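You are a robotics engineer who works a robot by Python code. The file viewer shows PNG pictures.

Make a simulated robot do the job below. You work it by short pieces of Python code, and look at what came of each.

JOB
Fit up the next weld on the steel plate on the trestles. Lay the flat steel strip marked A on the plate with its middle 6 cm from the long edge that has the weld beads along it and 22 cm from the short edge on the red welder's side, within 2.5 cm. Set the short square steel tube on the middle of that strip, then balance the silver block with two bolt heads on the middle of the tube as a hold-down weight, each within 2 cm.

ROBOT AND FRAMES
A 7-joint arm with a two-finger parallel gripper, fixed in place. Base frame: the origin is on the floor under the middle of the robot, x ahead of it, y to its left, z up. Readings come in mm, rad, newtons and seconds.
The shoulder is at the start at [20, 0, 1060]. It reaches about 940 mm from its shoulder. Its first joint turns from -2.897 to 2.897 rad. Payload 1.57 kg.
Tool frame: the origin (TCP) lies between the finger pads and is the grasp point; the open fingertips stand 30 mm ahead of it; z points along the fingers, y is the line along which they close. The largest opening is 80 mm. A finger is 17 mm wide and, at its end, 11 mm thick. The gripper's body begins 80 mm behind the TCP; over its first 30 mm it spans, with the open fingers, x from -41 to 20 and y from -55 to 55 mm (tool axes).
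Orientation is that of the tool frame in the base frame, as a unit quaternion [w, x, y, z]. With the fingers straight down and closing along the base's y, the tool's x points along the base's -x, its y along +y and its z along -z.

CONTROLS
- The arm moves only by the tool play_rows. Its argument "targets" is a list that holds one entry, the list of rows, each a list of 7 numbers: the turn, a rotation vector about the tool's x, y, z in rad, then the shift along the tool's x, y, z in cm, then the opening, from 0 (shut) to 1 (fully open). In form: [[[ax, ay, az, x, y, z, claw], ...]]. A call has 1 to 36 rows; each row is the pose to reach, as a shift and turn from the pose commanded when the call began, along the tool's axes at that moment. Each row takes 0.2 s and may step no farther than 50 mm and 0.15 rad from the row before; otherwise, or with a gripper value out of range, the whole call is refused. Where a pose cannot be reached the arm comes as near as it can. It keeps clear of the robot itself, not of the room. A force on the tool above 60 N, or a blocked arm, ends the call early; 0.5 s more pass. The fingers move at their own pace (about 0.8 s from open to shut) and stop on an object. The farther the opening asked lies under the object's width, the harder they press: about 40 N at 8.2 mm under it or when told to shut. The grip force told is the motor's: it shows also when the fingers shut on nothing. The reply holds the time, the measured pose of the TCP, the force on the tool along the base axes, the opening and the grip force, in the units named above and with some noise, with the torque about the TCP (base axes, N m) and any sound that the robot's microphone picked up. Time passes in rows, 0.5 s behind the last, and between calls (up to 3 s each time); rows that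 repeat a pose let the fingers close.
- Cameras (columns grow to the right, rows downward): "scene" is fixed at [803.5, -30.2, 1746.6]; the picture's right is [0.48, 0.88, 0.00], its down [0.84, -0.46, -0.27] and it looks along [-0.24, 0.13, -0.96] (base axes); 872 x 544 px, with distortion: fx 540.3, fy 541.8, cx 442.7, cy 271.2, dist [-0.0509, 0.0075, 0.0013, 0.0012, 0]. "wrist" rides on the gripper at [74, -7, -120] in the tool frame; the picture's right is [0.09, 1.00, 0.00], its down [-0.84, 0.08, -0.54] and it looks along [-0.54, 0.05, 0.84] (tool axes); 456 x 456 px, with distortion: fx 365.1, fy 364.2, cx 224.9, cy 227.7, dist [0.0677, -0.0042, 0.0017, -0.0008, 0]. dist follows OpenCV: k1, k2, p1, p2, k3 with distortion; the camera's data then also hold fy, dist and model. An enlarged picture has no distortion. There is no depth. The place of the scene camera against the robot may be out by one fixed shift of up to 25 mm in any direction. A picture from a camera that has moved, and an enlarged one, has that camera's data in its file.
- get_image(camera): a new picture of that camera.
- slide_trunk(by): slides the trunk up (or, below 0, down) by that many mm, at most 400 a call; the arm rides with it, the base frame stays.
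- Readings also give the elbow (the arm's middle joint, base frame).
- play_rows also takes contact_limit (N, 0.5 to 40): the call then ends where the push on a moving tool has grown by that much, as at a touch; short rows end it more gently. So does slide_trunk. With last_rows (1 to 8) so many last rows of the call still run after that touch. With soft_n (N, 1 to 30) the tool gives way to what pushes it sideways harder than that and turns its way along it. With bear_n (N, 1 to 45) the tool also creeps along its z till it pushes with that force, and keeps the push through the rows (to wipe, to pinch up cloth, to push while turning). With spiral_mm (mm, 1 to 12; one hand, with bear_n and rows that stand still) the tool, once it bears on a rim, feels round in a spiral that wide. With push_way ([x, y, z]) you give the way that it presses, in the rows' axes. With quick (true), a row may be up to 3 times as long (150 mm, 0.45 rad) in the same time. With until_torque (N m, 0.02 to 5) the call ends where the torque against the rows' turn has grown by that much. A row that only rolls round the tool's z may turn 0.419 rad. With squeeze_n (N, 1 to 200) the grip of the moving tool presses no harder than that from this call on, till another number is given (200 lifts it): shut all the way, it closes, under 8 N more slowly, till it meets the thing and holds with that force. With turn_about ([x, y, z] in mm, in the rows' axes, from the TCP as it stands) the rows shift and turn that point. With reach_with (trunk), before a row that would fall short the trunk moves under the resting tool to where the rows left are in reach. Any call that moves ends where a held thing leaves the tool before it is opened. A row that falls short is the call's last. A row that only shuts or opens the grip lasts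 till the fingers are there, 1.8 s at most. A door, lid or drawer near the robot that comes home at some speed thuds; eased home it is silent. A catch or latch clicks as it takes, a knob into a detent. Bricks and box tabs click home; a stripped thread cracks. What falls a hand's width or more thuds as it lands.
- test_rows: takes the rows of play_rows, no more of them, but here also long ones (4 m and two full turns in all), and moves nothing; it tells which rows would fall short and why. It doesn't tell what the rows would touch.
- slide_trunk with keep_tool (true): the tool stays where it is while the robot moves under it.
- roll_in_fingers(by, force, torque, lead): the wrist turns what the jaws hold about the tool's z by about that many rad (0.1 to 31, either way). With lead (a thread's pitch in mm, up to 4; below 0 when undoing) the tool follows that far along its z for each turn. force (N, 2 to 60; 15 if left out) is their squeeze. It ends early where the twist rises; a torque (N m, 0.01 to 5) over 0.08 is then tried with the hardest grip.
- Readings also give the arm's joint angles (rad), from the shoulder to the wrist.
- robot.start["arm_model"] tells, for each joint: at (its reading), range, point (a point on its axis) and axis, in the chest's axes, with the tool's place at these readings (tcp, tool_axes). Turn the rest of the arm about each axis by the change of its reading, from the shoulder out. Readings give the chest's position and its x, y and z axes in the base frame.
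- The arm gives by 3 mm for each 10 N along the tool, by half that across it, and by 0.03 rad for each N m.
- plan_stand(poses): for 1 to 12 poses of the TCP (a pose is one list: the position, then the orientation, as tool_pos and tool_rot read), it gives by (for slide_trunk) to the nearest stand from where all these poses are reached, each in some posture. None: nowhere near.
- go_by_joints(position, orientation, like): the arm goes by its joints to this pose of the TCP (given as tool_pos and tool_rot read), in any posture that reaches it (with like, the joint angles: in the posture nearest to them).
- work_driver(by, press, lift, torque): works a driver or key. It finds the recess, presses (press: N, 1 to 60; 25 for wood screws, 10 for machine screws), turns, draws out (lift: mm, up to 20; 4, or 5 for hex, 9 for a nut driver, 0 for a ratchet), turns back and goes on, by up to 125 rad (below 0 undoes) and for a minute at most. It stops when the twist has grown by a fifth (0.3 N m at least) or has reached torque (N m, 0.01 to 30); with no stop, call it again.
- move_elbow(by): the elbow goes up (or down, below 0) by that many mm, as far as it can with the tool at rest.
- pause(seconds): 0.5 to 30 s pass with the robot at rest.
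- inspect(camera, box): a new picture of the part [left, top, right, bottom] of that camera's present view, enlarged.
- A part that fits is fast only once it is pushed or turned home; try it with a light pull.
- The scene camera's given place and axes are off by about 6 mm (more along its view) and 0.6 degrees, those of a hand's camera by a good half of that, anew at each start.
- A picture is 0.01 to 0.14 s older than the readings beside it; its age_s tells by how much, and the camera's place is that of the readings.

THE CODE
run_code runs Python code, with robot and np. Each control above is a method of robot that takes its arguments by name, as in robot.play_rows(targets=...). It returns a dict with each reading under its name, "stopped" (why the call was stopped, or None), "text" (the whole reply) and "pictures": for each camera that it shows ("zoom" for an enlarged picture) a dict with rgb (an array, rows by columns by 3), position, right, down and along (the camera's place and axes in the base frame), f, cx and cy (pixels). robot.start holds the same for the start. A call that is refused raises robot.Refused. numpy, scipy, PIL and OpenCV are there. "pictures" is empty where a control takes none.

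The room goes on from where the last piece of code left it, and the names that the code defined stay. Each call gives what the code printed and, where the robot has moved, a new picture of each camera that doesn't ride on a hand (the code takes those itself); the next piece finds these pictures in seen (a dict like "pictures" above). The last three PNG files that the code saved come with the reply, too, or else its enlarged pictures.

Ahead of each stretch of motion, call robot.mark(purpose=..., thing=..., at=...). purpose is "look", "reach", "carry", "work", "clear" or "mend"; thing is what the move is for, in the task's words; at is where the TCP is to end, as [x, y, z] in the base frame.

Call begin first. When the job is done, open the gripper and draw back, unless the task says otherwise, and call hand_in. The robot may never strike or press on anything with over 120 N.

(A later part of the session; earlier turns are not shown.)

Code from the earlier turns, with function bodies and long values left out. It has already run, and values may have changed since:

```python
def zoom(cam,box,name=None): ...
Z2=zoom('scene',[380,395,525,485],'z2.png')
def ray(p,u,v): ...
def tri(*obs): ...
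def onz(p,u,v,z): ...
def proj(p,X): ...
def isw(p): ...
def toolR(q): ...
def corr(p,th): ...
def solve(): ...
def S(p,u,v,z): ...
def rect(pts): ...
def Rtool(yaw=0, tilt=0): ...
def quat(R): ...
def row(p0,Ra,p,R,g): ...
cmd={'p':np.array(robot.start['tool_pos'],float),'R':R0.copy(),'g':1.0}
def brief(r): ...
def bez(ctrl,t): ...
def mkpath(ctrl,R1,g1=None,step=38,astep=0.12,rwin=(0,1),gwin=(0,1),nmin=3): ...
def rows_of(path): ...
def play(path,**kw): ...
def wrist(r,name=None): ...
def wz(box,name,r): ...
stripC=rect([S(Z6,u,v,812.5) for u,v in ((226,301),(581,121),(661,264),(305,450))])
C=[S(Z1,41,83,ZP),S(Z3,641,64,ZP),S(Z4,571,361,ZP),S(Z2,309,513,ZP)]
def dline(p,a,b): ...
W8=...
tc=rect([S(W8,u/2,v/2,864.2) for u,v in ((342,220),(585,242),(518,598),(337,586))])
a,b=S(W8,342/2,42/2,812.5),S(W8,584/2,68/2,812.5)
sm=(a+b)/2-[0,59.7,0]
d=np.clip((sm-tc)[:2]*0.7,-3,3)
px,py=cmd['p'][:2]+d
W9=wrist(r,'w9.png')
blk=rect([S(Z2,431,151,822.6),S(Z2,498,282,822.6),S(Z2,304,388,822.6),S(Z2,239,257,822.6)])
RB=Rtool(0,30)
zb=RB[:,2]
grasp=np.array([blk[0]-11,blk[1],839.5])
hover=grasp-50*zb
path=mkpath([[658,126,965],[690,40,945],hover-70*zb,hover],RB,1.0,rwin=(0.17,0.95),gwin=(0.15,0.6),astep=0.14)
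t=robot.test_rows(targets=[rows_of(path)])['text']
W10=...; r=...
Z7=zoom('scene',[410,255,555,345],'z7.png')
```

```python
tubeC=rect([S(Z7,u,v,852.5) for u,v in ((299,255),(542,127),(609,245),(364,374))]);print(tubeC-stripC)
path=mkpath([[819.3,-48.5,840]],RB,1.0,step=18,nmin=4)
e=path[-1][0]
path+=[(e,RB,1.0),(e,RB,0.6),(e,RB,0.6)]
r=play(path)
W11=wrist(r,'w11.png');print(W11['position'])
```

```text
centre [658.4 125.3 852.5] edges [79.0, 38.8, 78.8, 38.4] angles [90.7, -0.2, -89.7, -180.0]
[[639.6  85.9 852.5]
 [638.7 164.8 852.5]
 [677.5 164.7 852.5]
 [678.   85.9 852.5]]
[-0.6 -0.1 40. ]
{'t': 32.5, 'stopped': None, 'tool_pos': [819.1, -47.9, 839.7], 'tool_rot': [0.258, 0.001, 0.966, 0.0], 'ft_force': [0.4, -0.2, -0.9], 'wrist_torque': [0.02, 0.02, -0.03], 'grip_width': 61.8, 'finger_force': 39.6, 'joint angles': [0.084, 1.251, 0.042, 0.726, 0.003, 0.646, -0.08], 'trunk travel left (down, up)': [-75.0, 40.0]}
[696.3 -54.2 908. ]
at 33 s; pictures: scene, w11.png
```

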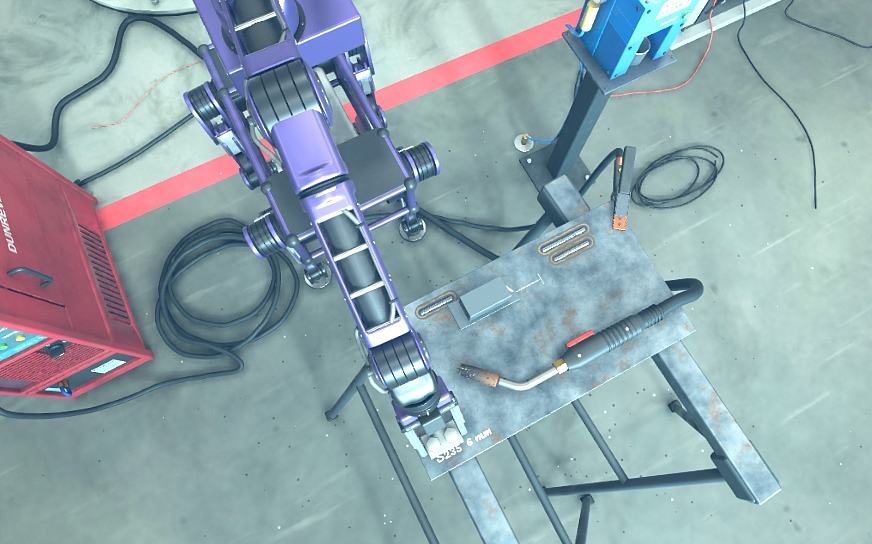

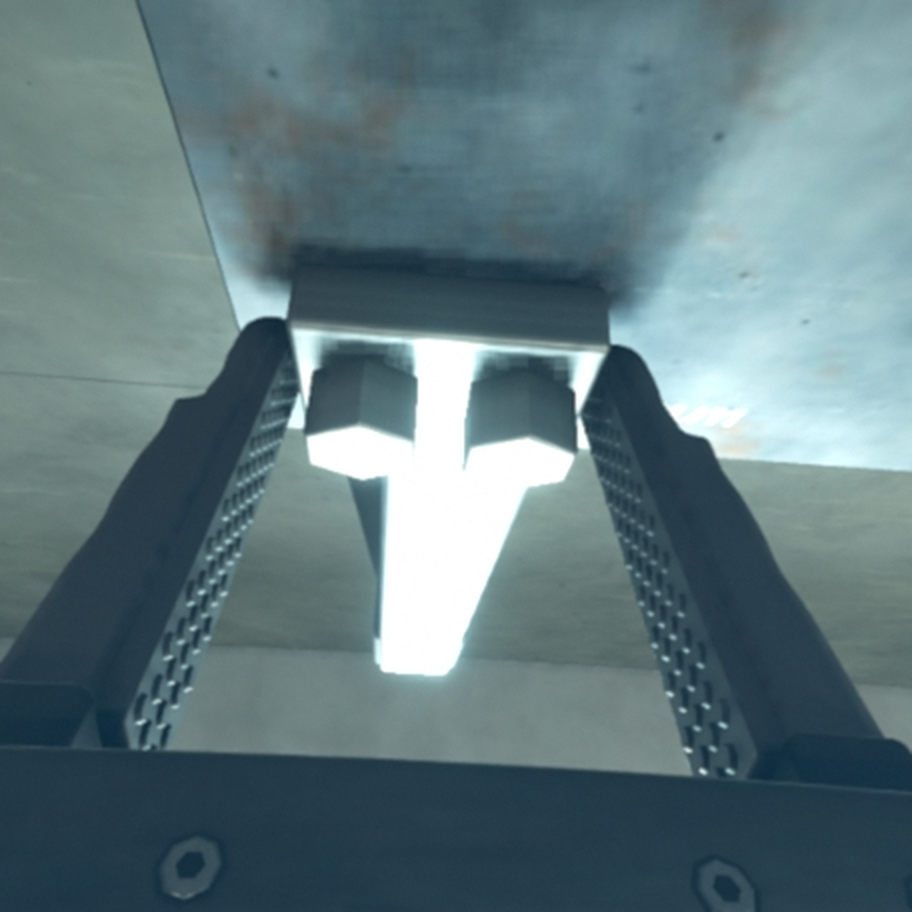

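```python
robot.mark(purpose='carry',thing='silver block with two bolt heads',at=[647.7,125.8,885.7])
path=mkpath([[815,-48.5,945],[647,125,970],[647,125.5,899]],RB,step=30)
for p,R,g in path: print(p)
t=robot.test_rows(targets=[rows_of(path)])['text'];print(len(path),t)
if t.startswith('every'):
    r=play(path)
    W12=wrist(r,'w12.png');print(W12['position'])
    Z8=zoom('scene',[410,255,555,345],'z8.png')
```

```text
[818.7 -48.2 847.6]
[816.4 -46.3 859.9]
[810.8 -41.2 875.3]
[801.  -31.7 891.6]
[787.1 -18.  906.7]
[770.1  -0.9 919.4]
[751.1  18.4 929.1]
[731.1  38.8 935.6]
[711.1  59.2 938.9]
[692.1  78.7 938.7]
[675.1  96.2 935.2]
[661.2 110.6 928. ]
[651.8 120.4 917.6]
[647.7 124.7 906.6]
[647.  125.5 899. ]
15 every row is in reach
{'t': 35.9, 'stopped': None, 'tool_pos': [646.1, 127.5, 897.7], 'tool_rot': [0.258, 0.001, 0.966, 0.001], 'ft_force': [-0.5, 0.3, -3.8], 'wrist_torque': [0.03, 0.01, 0.0], 'grip_width': 61.8, 'finger_force': 40.5, 'joint angles': [-0.368, 0.696, -0.173, 1.663, -0.065, 0.284, 0.323], 'trunk travel left (down, up)': [-75.0, 40.0]}
[523.7 120.9 965.6]
at 36 s; pictures: scene, w12.png, z8.png
```

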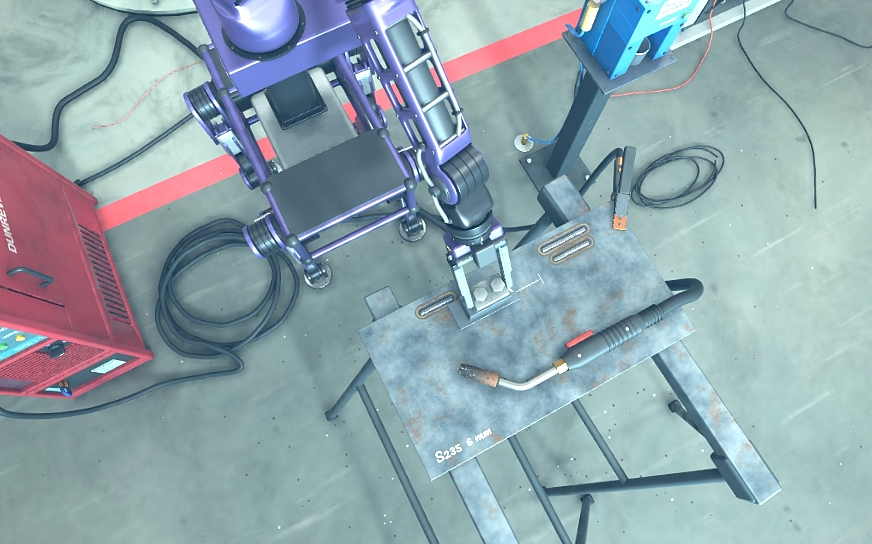

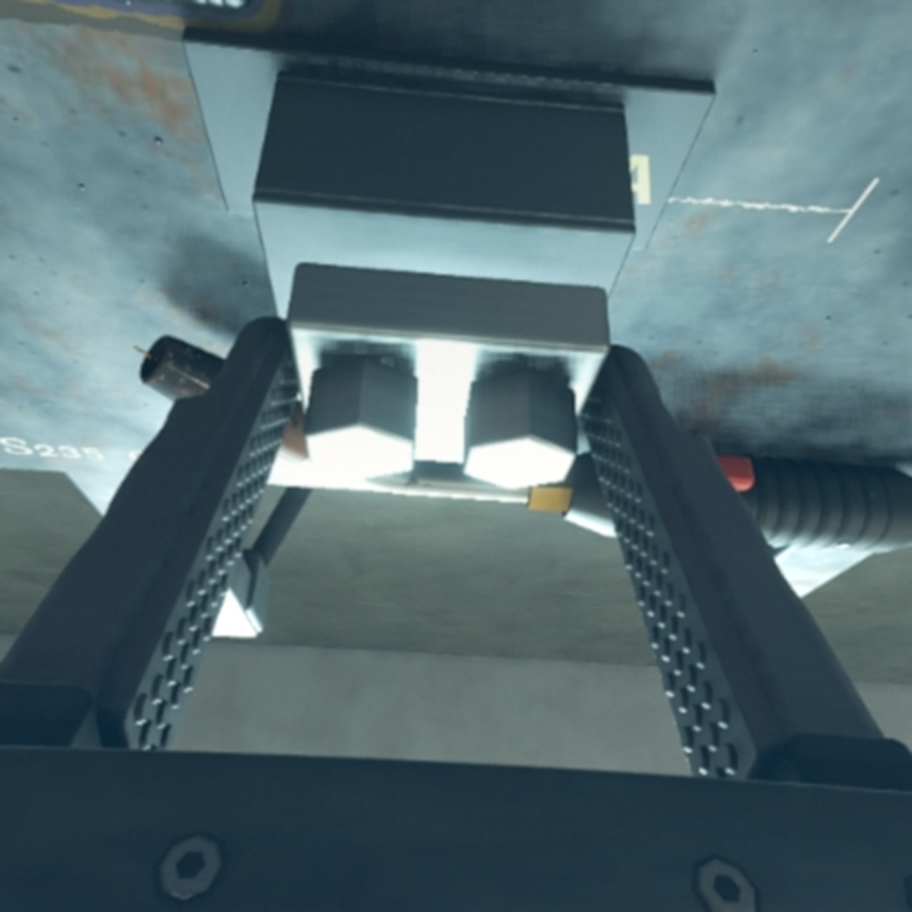

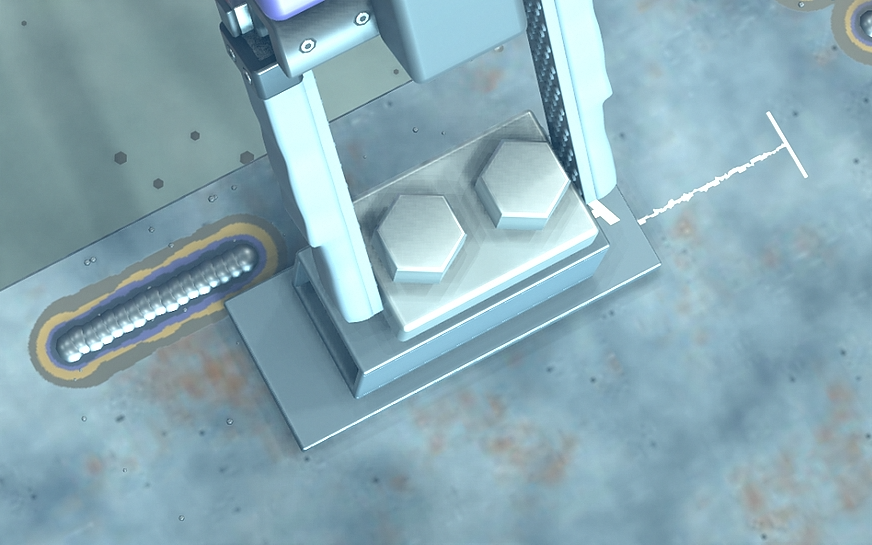

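```python
zt=822.6+58
bc=(S(Z8,531,110,zt)+S(Z8,405,334,zt))/2;print('block',bc,'tube',tubeC)
print('wrist: block',S(W12,287/2,321/2,zt),S(W12,610/2,348/2,zt),'tube',S(W12,254/2,200/2,852.5),S(W12,636/2,231/2,852.5))
d=np.clip((tubeC-bc)[:2]*0.7,-3,3);px,py=cmd['p'][:2]+d;print(px,py)
path=[(np.array([px,py,891]),RB,0.6)]+[(np.array([px,py,z]),RB,0.6) for z in (888,886.7,885.5,884.4,883.4,882.4,881.4,880.4)]
r=play(path,contact_limit=4.5)
W13=wrist(r,'w13.png');print(W13['position'])
Z9=zoom('scene',[410,255,555,345],'z9.png')
```

```text
block [658.  127.5 880.6] tube [658.4 125.3 852.5]
wrist: block [638.4  97.1 880.6] [638.5 158.4 880.6] tube [637.1  86.8 852.5] [636.  164.6 852.5]
647.292599994027 123.96151490314193
STOP t: 38.3
tool_pos: [647.7, 124.4, 882.8]
tool_rot: [0.258, 0.001, 0.966, 0.0]
ft_force: [0.1, 0.9, -2.2]
wrist_torque: [0.01, -0.03, 0.02]
grip_width: 61.8
finger_force: 39.7
joint angles: [-0.361, 0.723, -0.171, 1.669, -0.063, 0.253, 0.321]
elbow: [271.7, 88.7, 1308.1]
joints allow a turn about the tool's z of: [3.665, -4.189]
trunk travel left (down, up): [-75.0, 40.0]
chest position: [0.6, -0.2, 1059.7]
chest axes: [[1.0, 0.0, -0.0002], [0.0, 1.0, -0.0001], [0.0002, 0.0001, 1.0]]
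stopped in row 9: the force on the tool changed by as much as was asked; the commanded pose now lies on the row's line, as far along as the tool got
{'t': 38.3, 'stopped': "stopped in row 9: the force on the tool changed by as much as was asked; the commanded pose now lies on the row's line, as far along as the tool got", 'tool_pos': [647.7, 124.4, 882.8], 'tool_rot': [0.258, 0.001, 0.966, 0.0], 'ft_force': [0.1, 0.9, -2.2], 'wrist_torque': [0.01, -0.03, 0.02], 'grip_width': 61.8, 'finger_force': 39.7, 'joint angles': [-0.361, 0.723, -0.171, 1.669, -0.063, 0.253, 0.321], 'trunk travel left (down, up)': [-75.0, 40.0]}
[523.2 118.3 951.7]
at 38 s; pictures: scene, w13.png, z9.png
```

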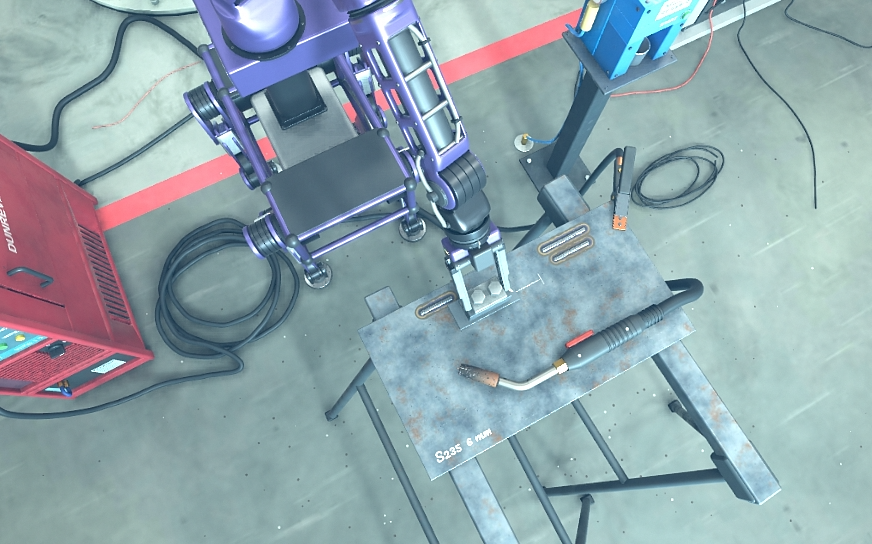

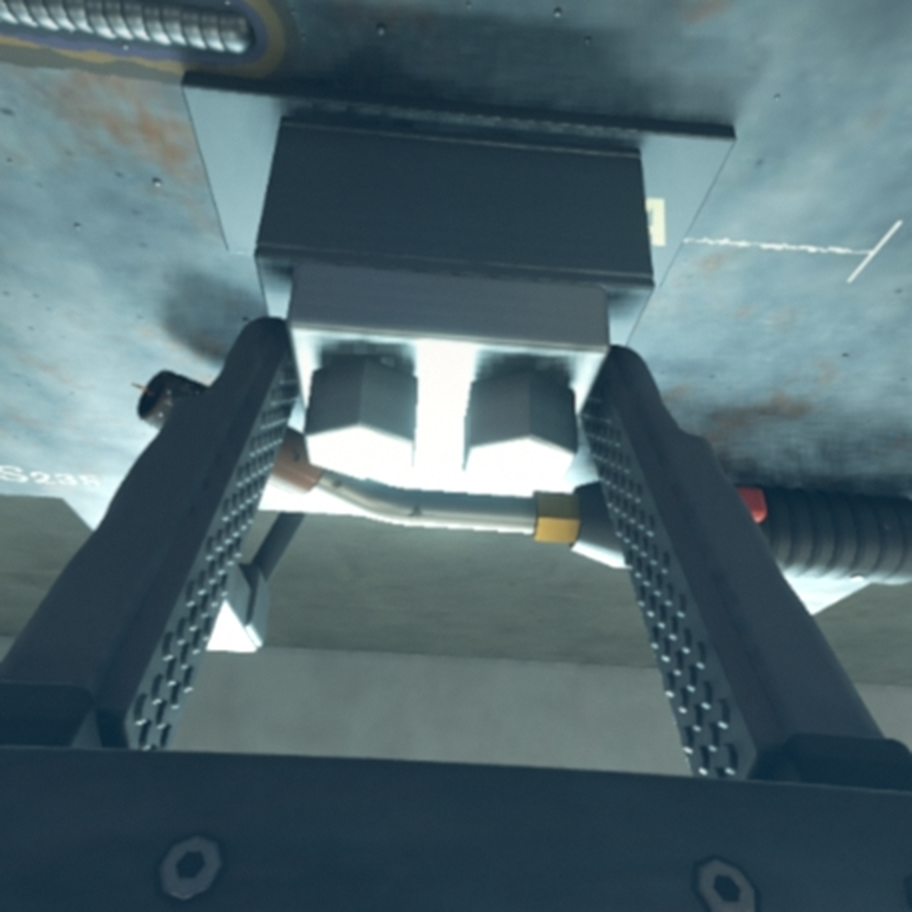

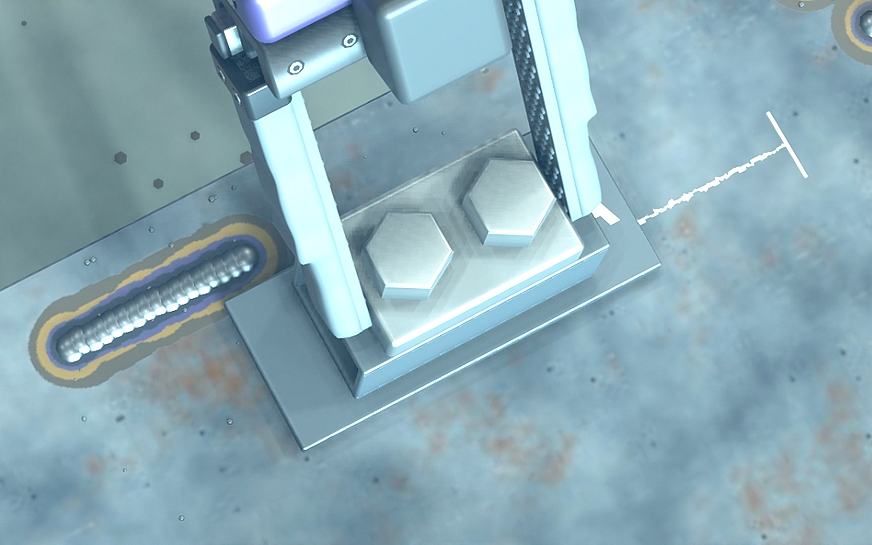

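```python
cmd['p']=np.array([647.4,124.2,882.8])
robot.mark(purpose='clear',thing='silver block with two bolt heads',at=[560,124,1040])
r=play([(cmd['p'],RB,1.0)]*2)
path=mkpath([cmd['p']-70*zb,[560,124,1040]],RB,1.0,step=32)
t=robot.test_rows(targets=[rows_of(path)])['text'];print(len(path),t)
if t.startswith('every') and r['grip_width']>72:
    r=play(path)
    W14=wrist(r,'w14.png')
    Z10=zoom('scene',[410,255,555,345],'z10.png')
```

```text
{'t': 39.0, 'stopped': None, 'tool_pos': [647.8, 124.4, 882.9], 'tool_rot': [0.258, 0.001, 0.966, 0.0], 'ft_force': [-0.1, -0.7, 0.4], 'wrist_torque': [-0.02, -0.06, 0.03], 'grip_width': 79.7, 'finger_force': 0.0, 'joint angles': [-0.361, 0.723, -0.171, 1.667, -0.063, 0.253, 0.321], 'trunk travel left (down, up)': [-75.0, 40.0]}
8 every row is in reach
{'t': 41.0, 'stopped': None, 'tool_pos': [558.2, 125.3, 1040.6], 'tool_rot': [0.258, 0.001, 0.966, 0.001], 'ft_force': [-0.4, 0.6, -0.1], 'wrist_torque': [0.02, 0.02, -0.02], 'grip_width': 79.7, 'finger_force': 0.0, 'joint angles': [-0.503, 0.279, -0.253, 1.878, -0.138, 0.494, 0.384], 'trunk travel left (down, up)': [-75.0, 40.0]}
at 41 s; pictures: scene, w14.png, z10.png
```

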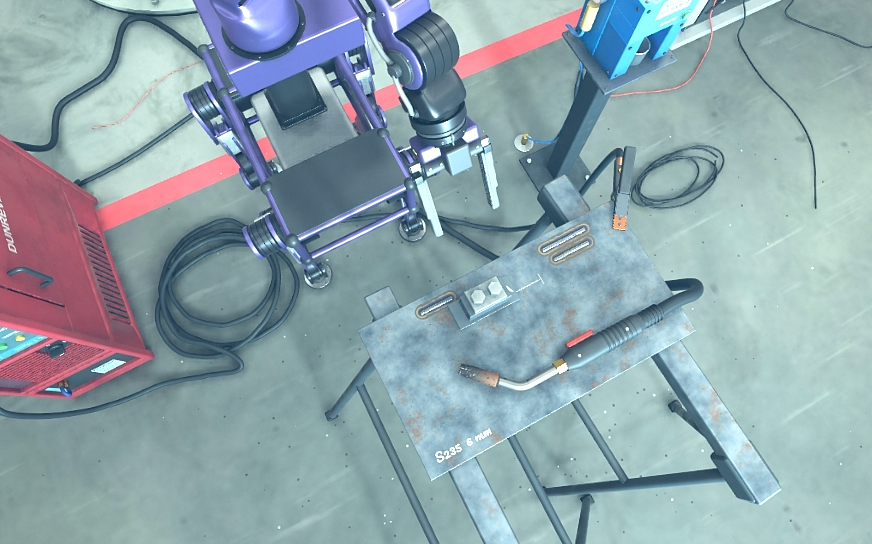

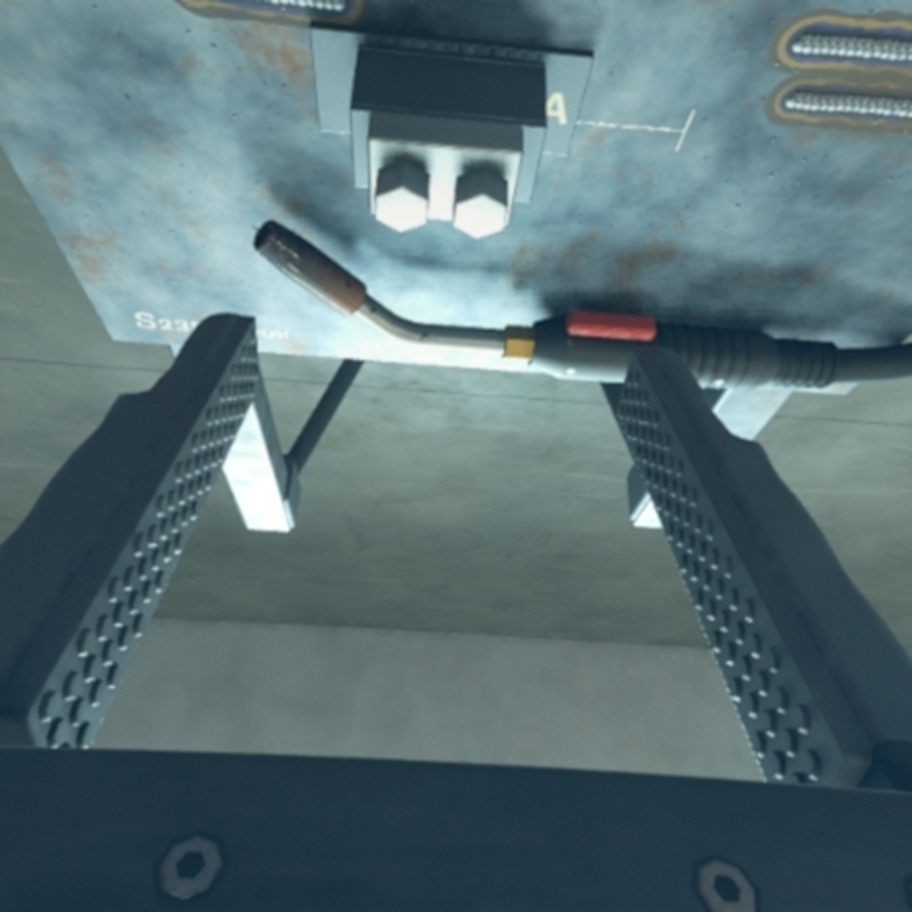

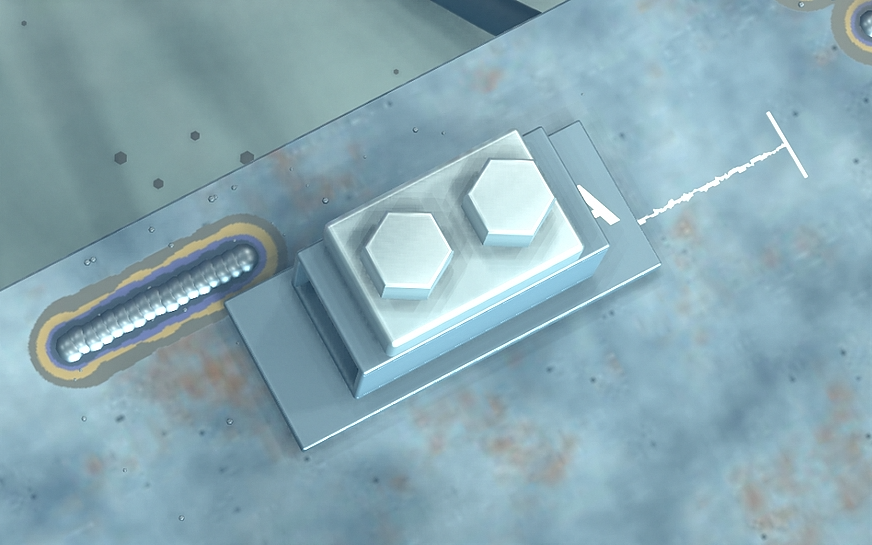

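```python
sC=rect([S(Z10,u,v,812.5) for u,v in ((226,301),(581,121),(661,264),(305,450))])
tC=rect([S(Z10,u,v,852.5) for u,v in ((299,255),(542,127),(609,245),(364,374))])
bC=rect([S(Z10,u,v,868) for u,v in ((325,227),(516,128),(584,249),(392,349))])
print('strip from edges',dline(sC,C[0],C[1]),dline(sC,C[0],C[3]),'tube-strip',(tC-sC)[:2],'block-tube',(bC-tC)[:2])
```

```text
centre [659.1 125.4 812.5] edges [119.2, 48.9, 118.8, 49.5] angles [89.8, -0.8, -89.9, 179.7]
[[634.2  66.1 812.5]
 [634.7 185.3 812.5]
 [683.6 184.6 812.5]
 [683.8  65.8 812.5]]
centre [658.4 125.3 852.5] edges [79.0, 38.8, 78.8, 38.4] angles [90.7, -0.2, -89.7, -180.0]
[[639.6  85.9 852.5]
 [638.7 164.8 852.5]
 [677.5 164.7 852.5]
 [678.   85.9 852.5]]
centre [658.2 124.2 868. ] edges [60.9, 39.1, 60.6, 38.8] angles [90.3, -0.4, -89.9, 180.0]
[[638.9  93.8 868. ]
 [638.5 154.7 868. ]
 [677.6 154.4 868. ]
 [677.7  93.8 868. ]]
strip from edges 59.81113827662536 219.62774602938978 tube-strip [-0.6 -0.1] block-tube [-0.3 -1.1]
at 41 s; pictures: none, as the robot has not moved
```

Request:
hand_in()

```text
Handed in.
```

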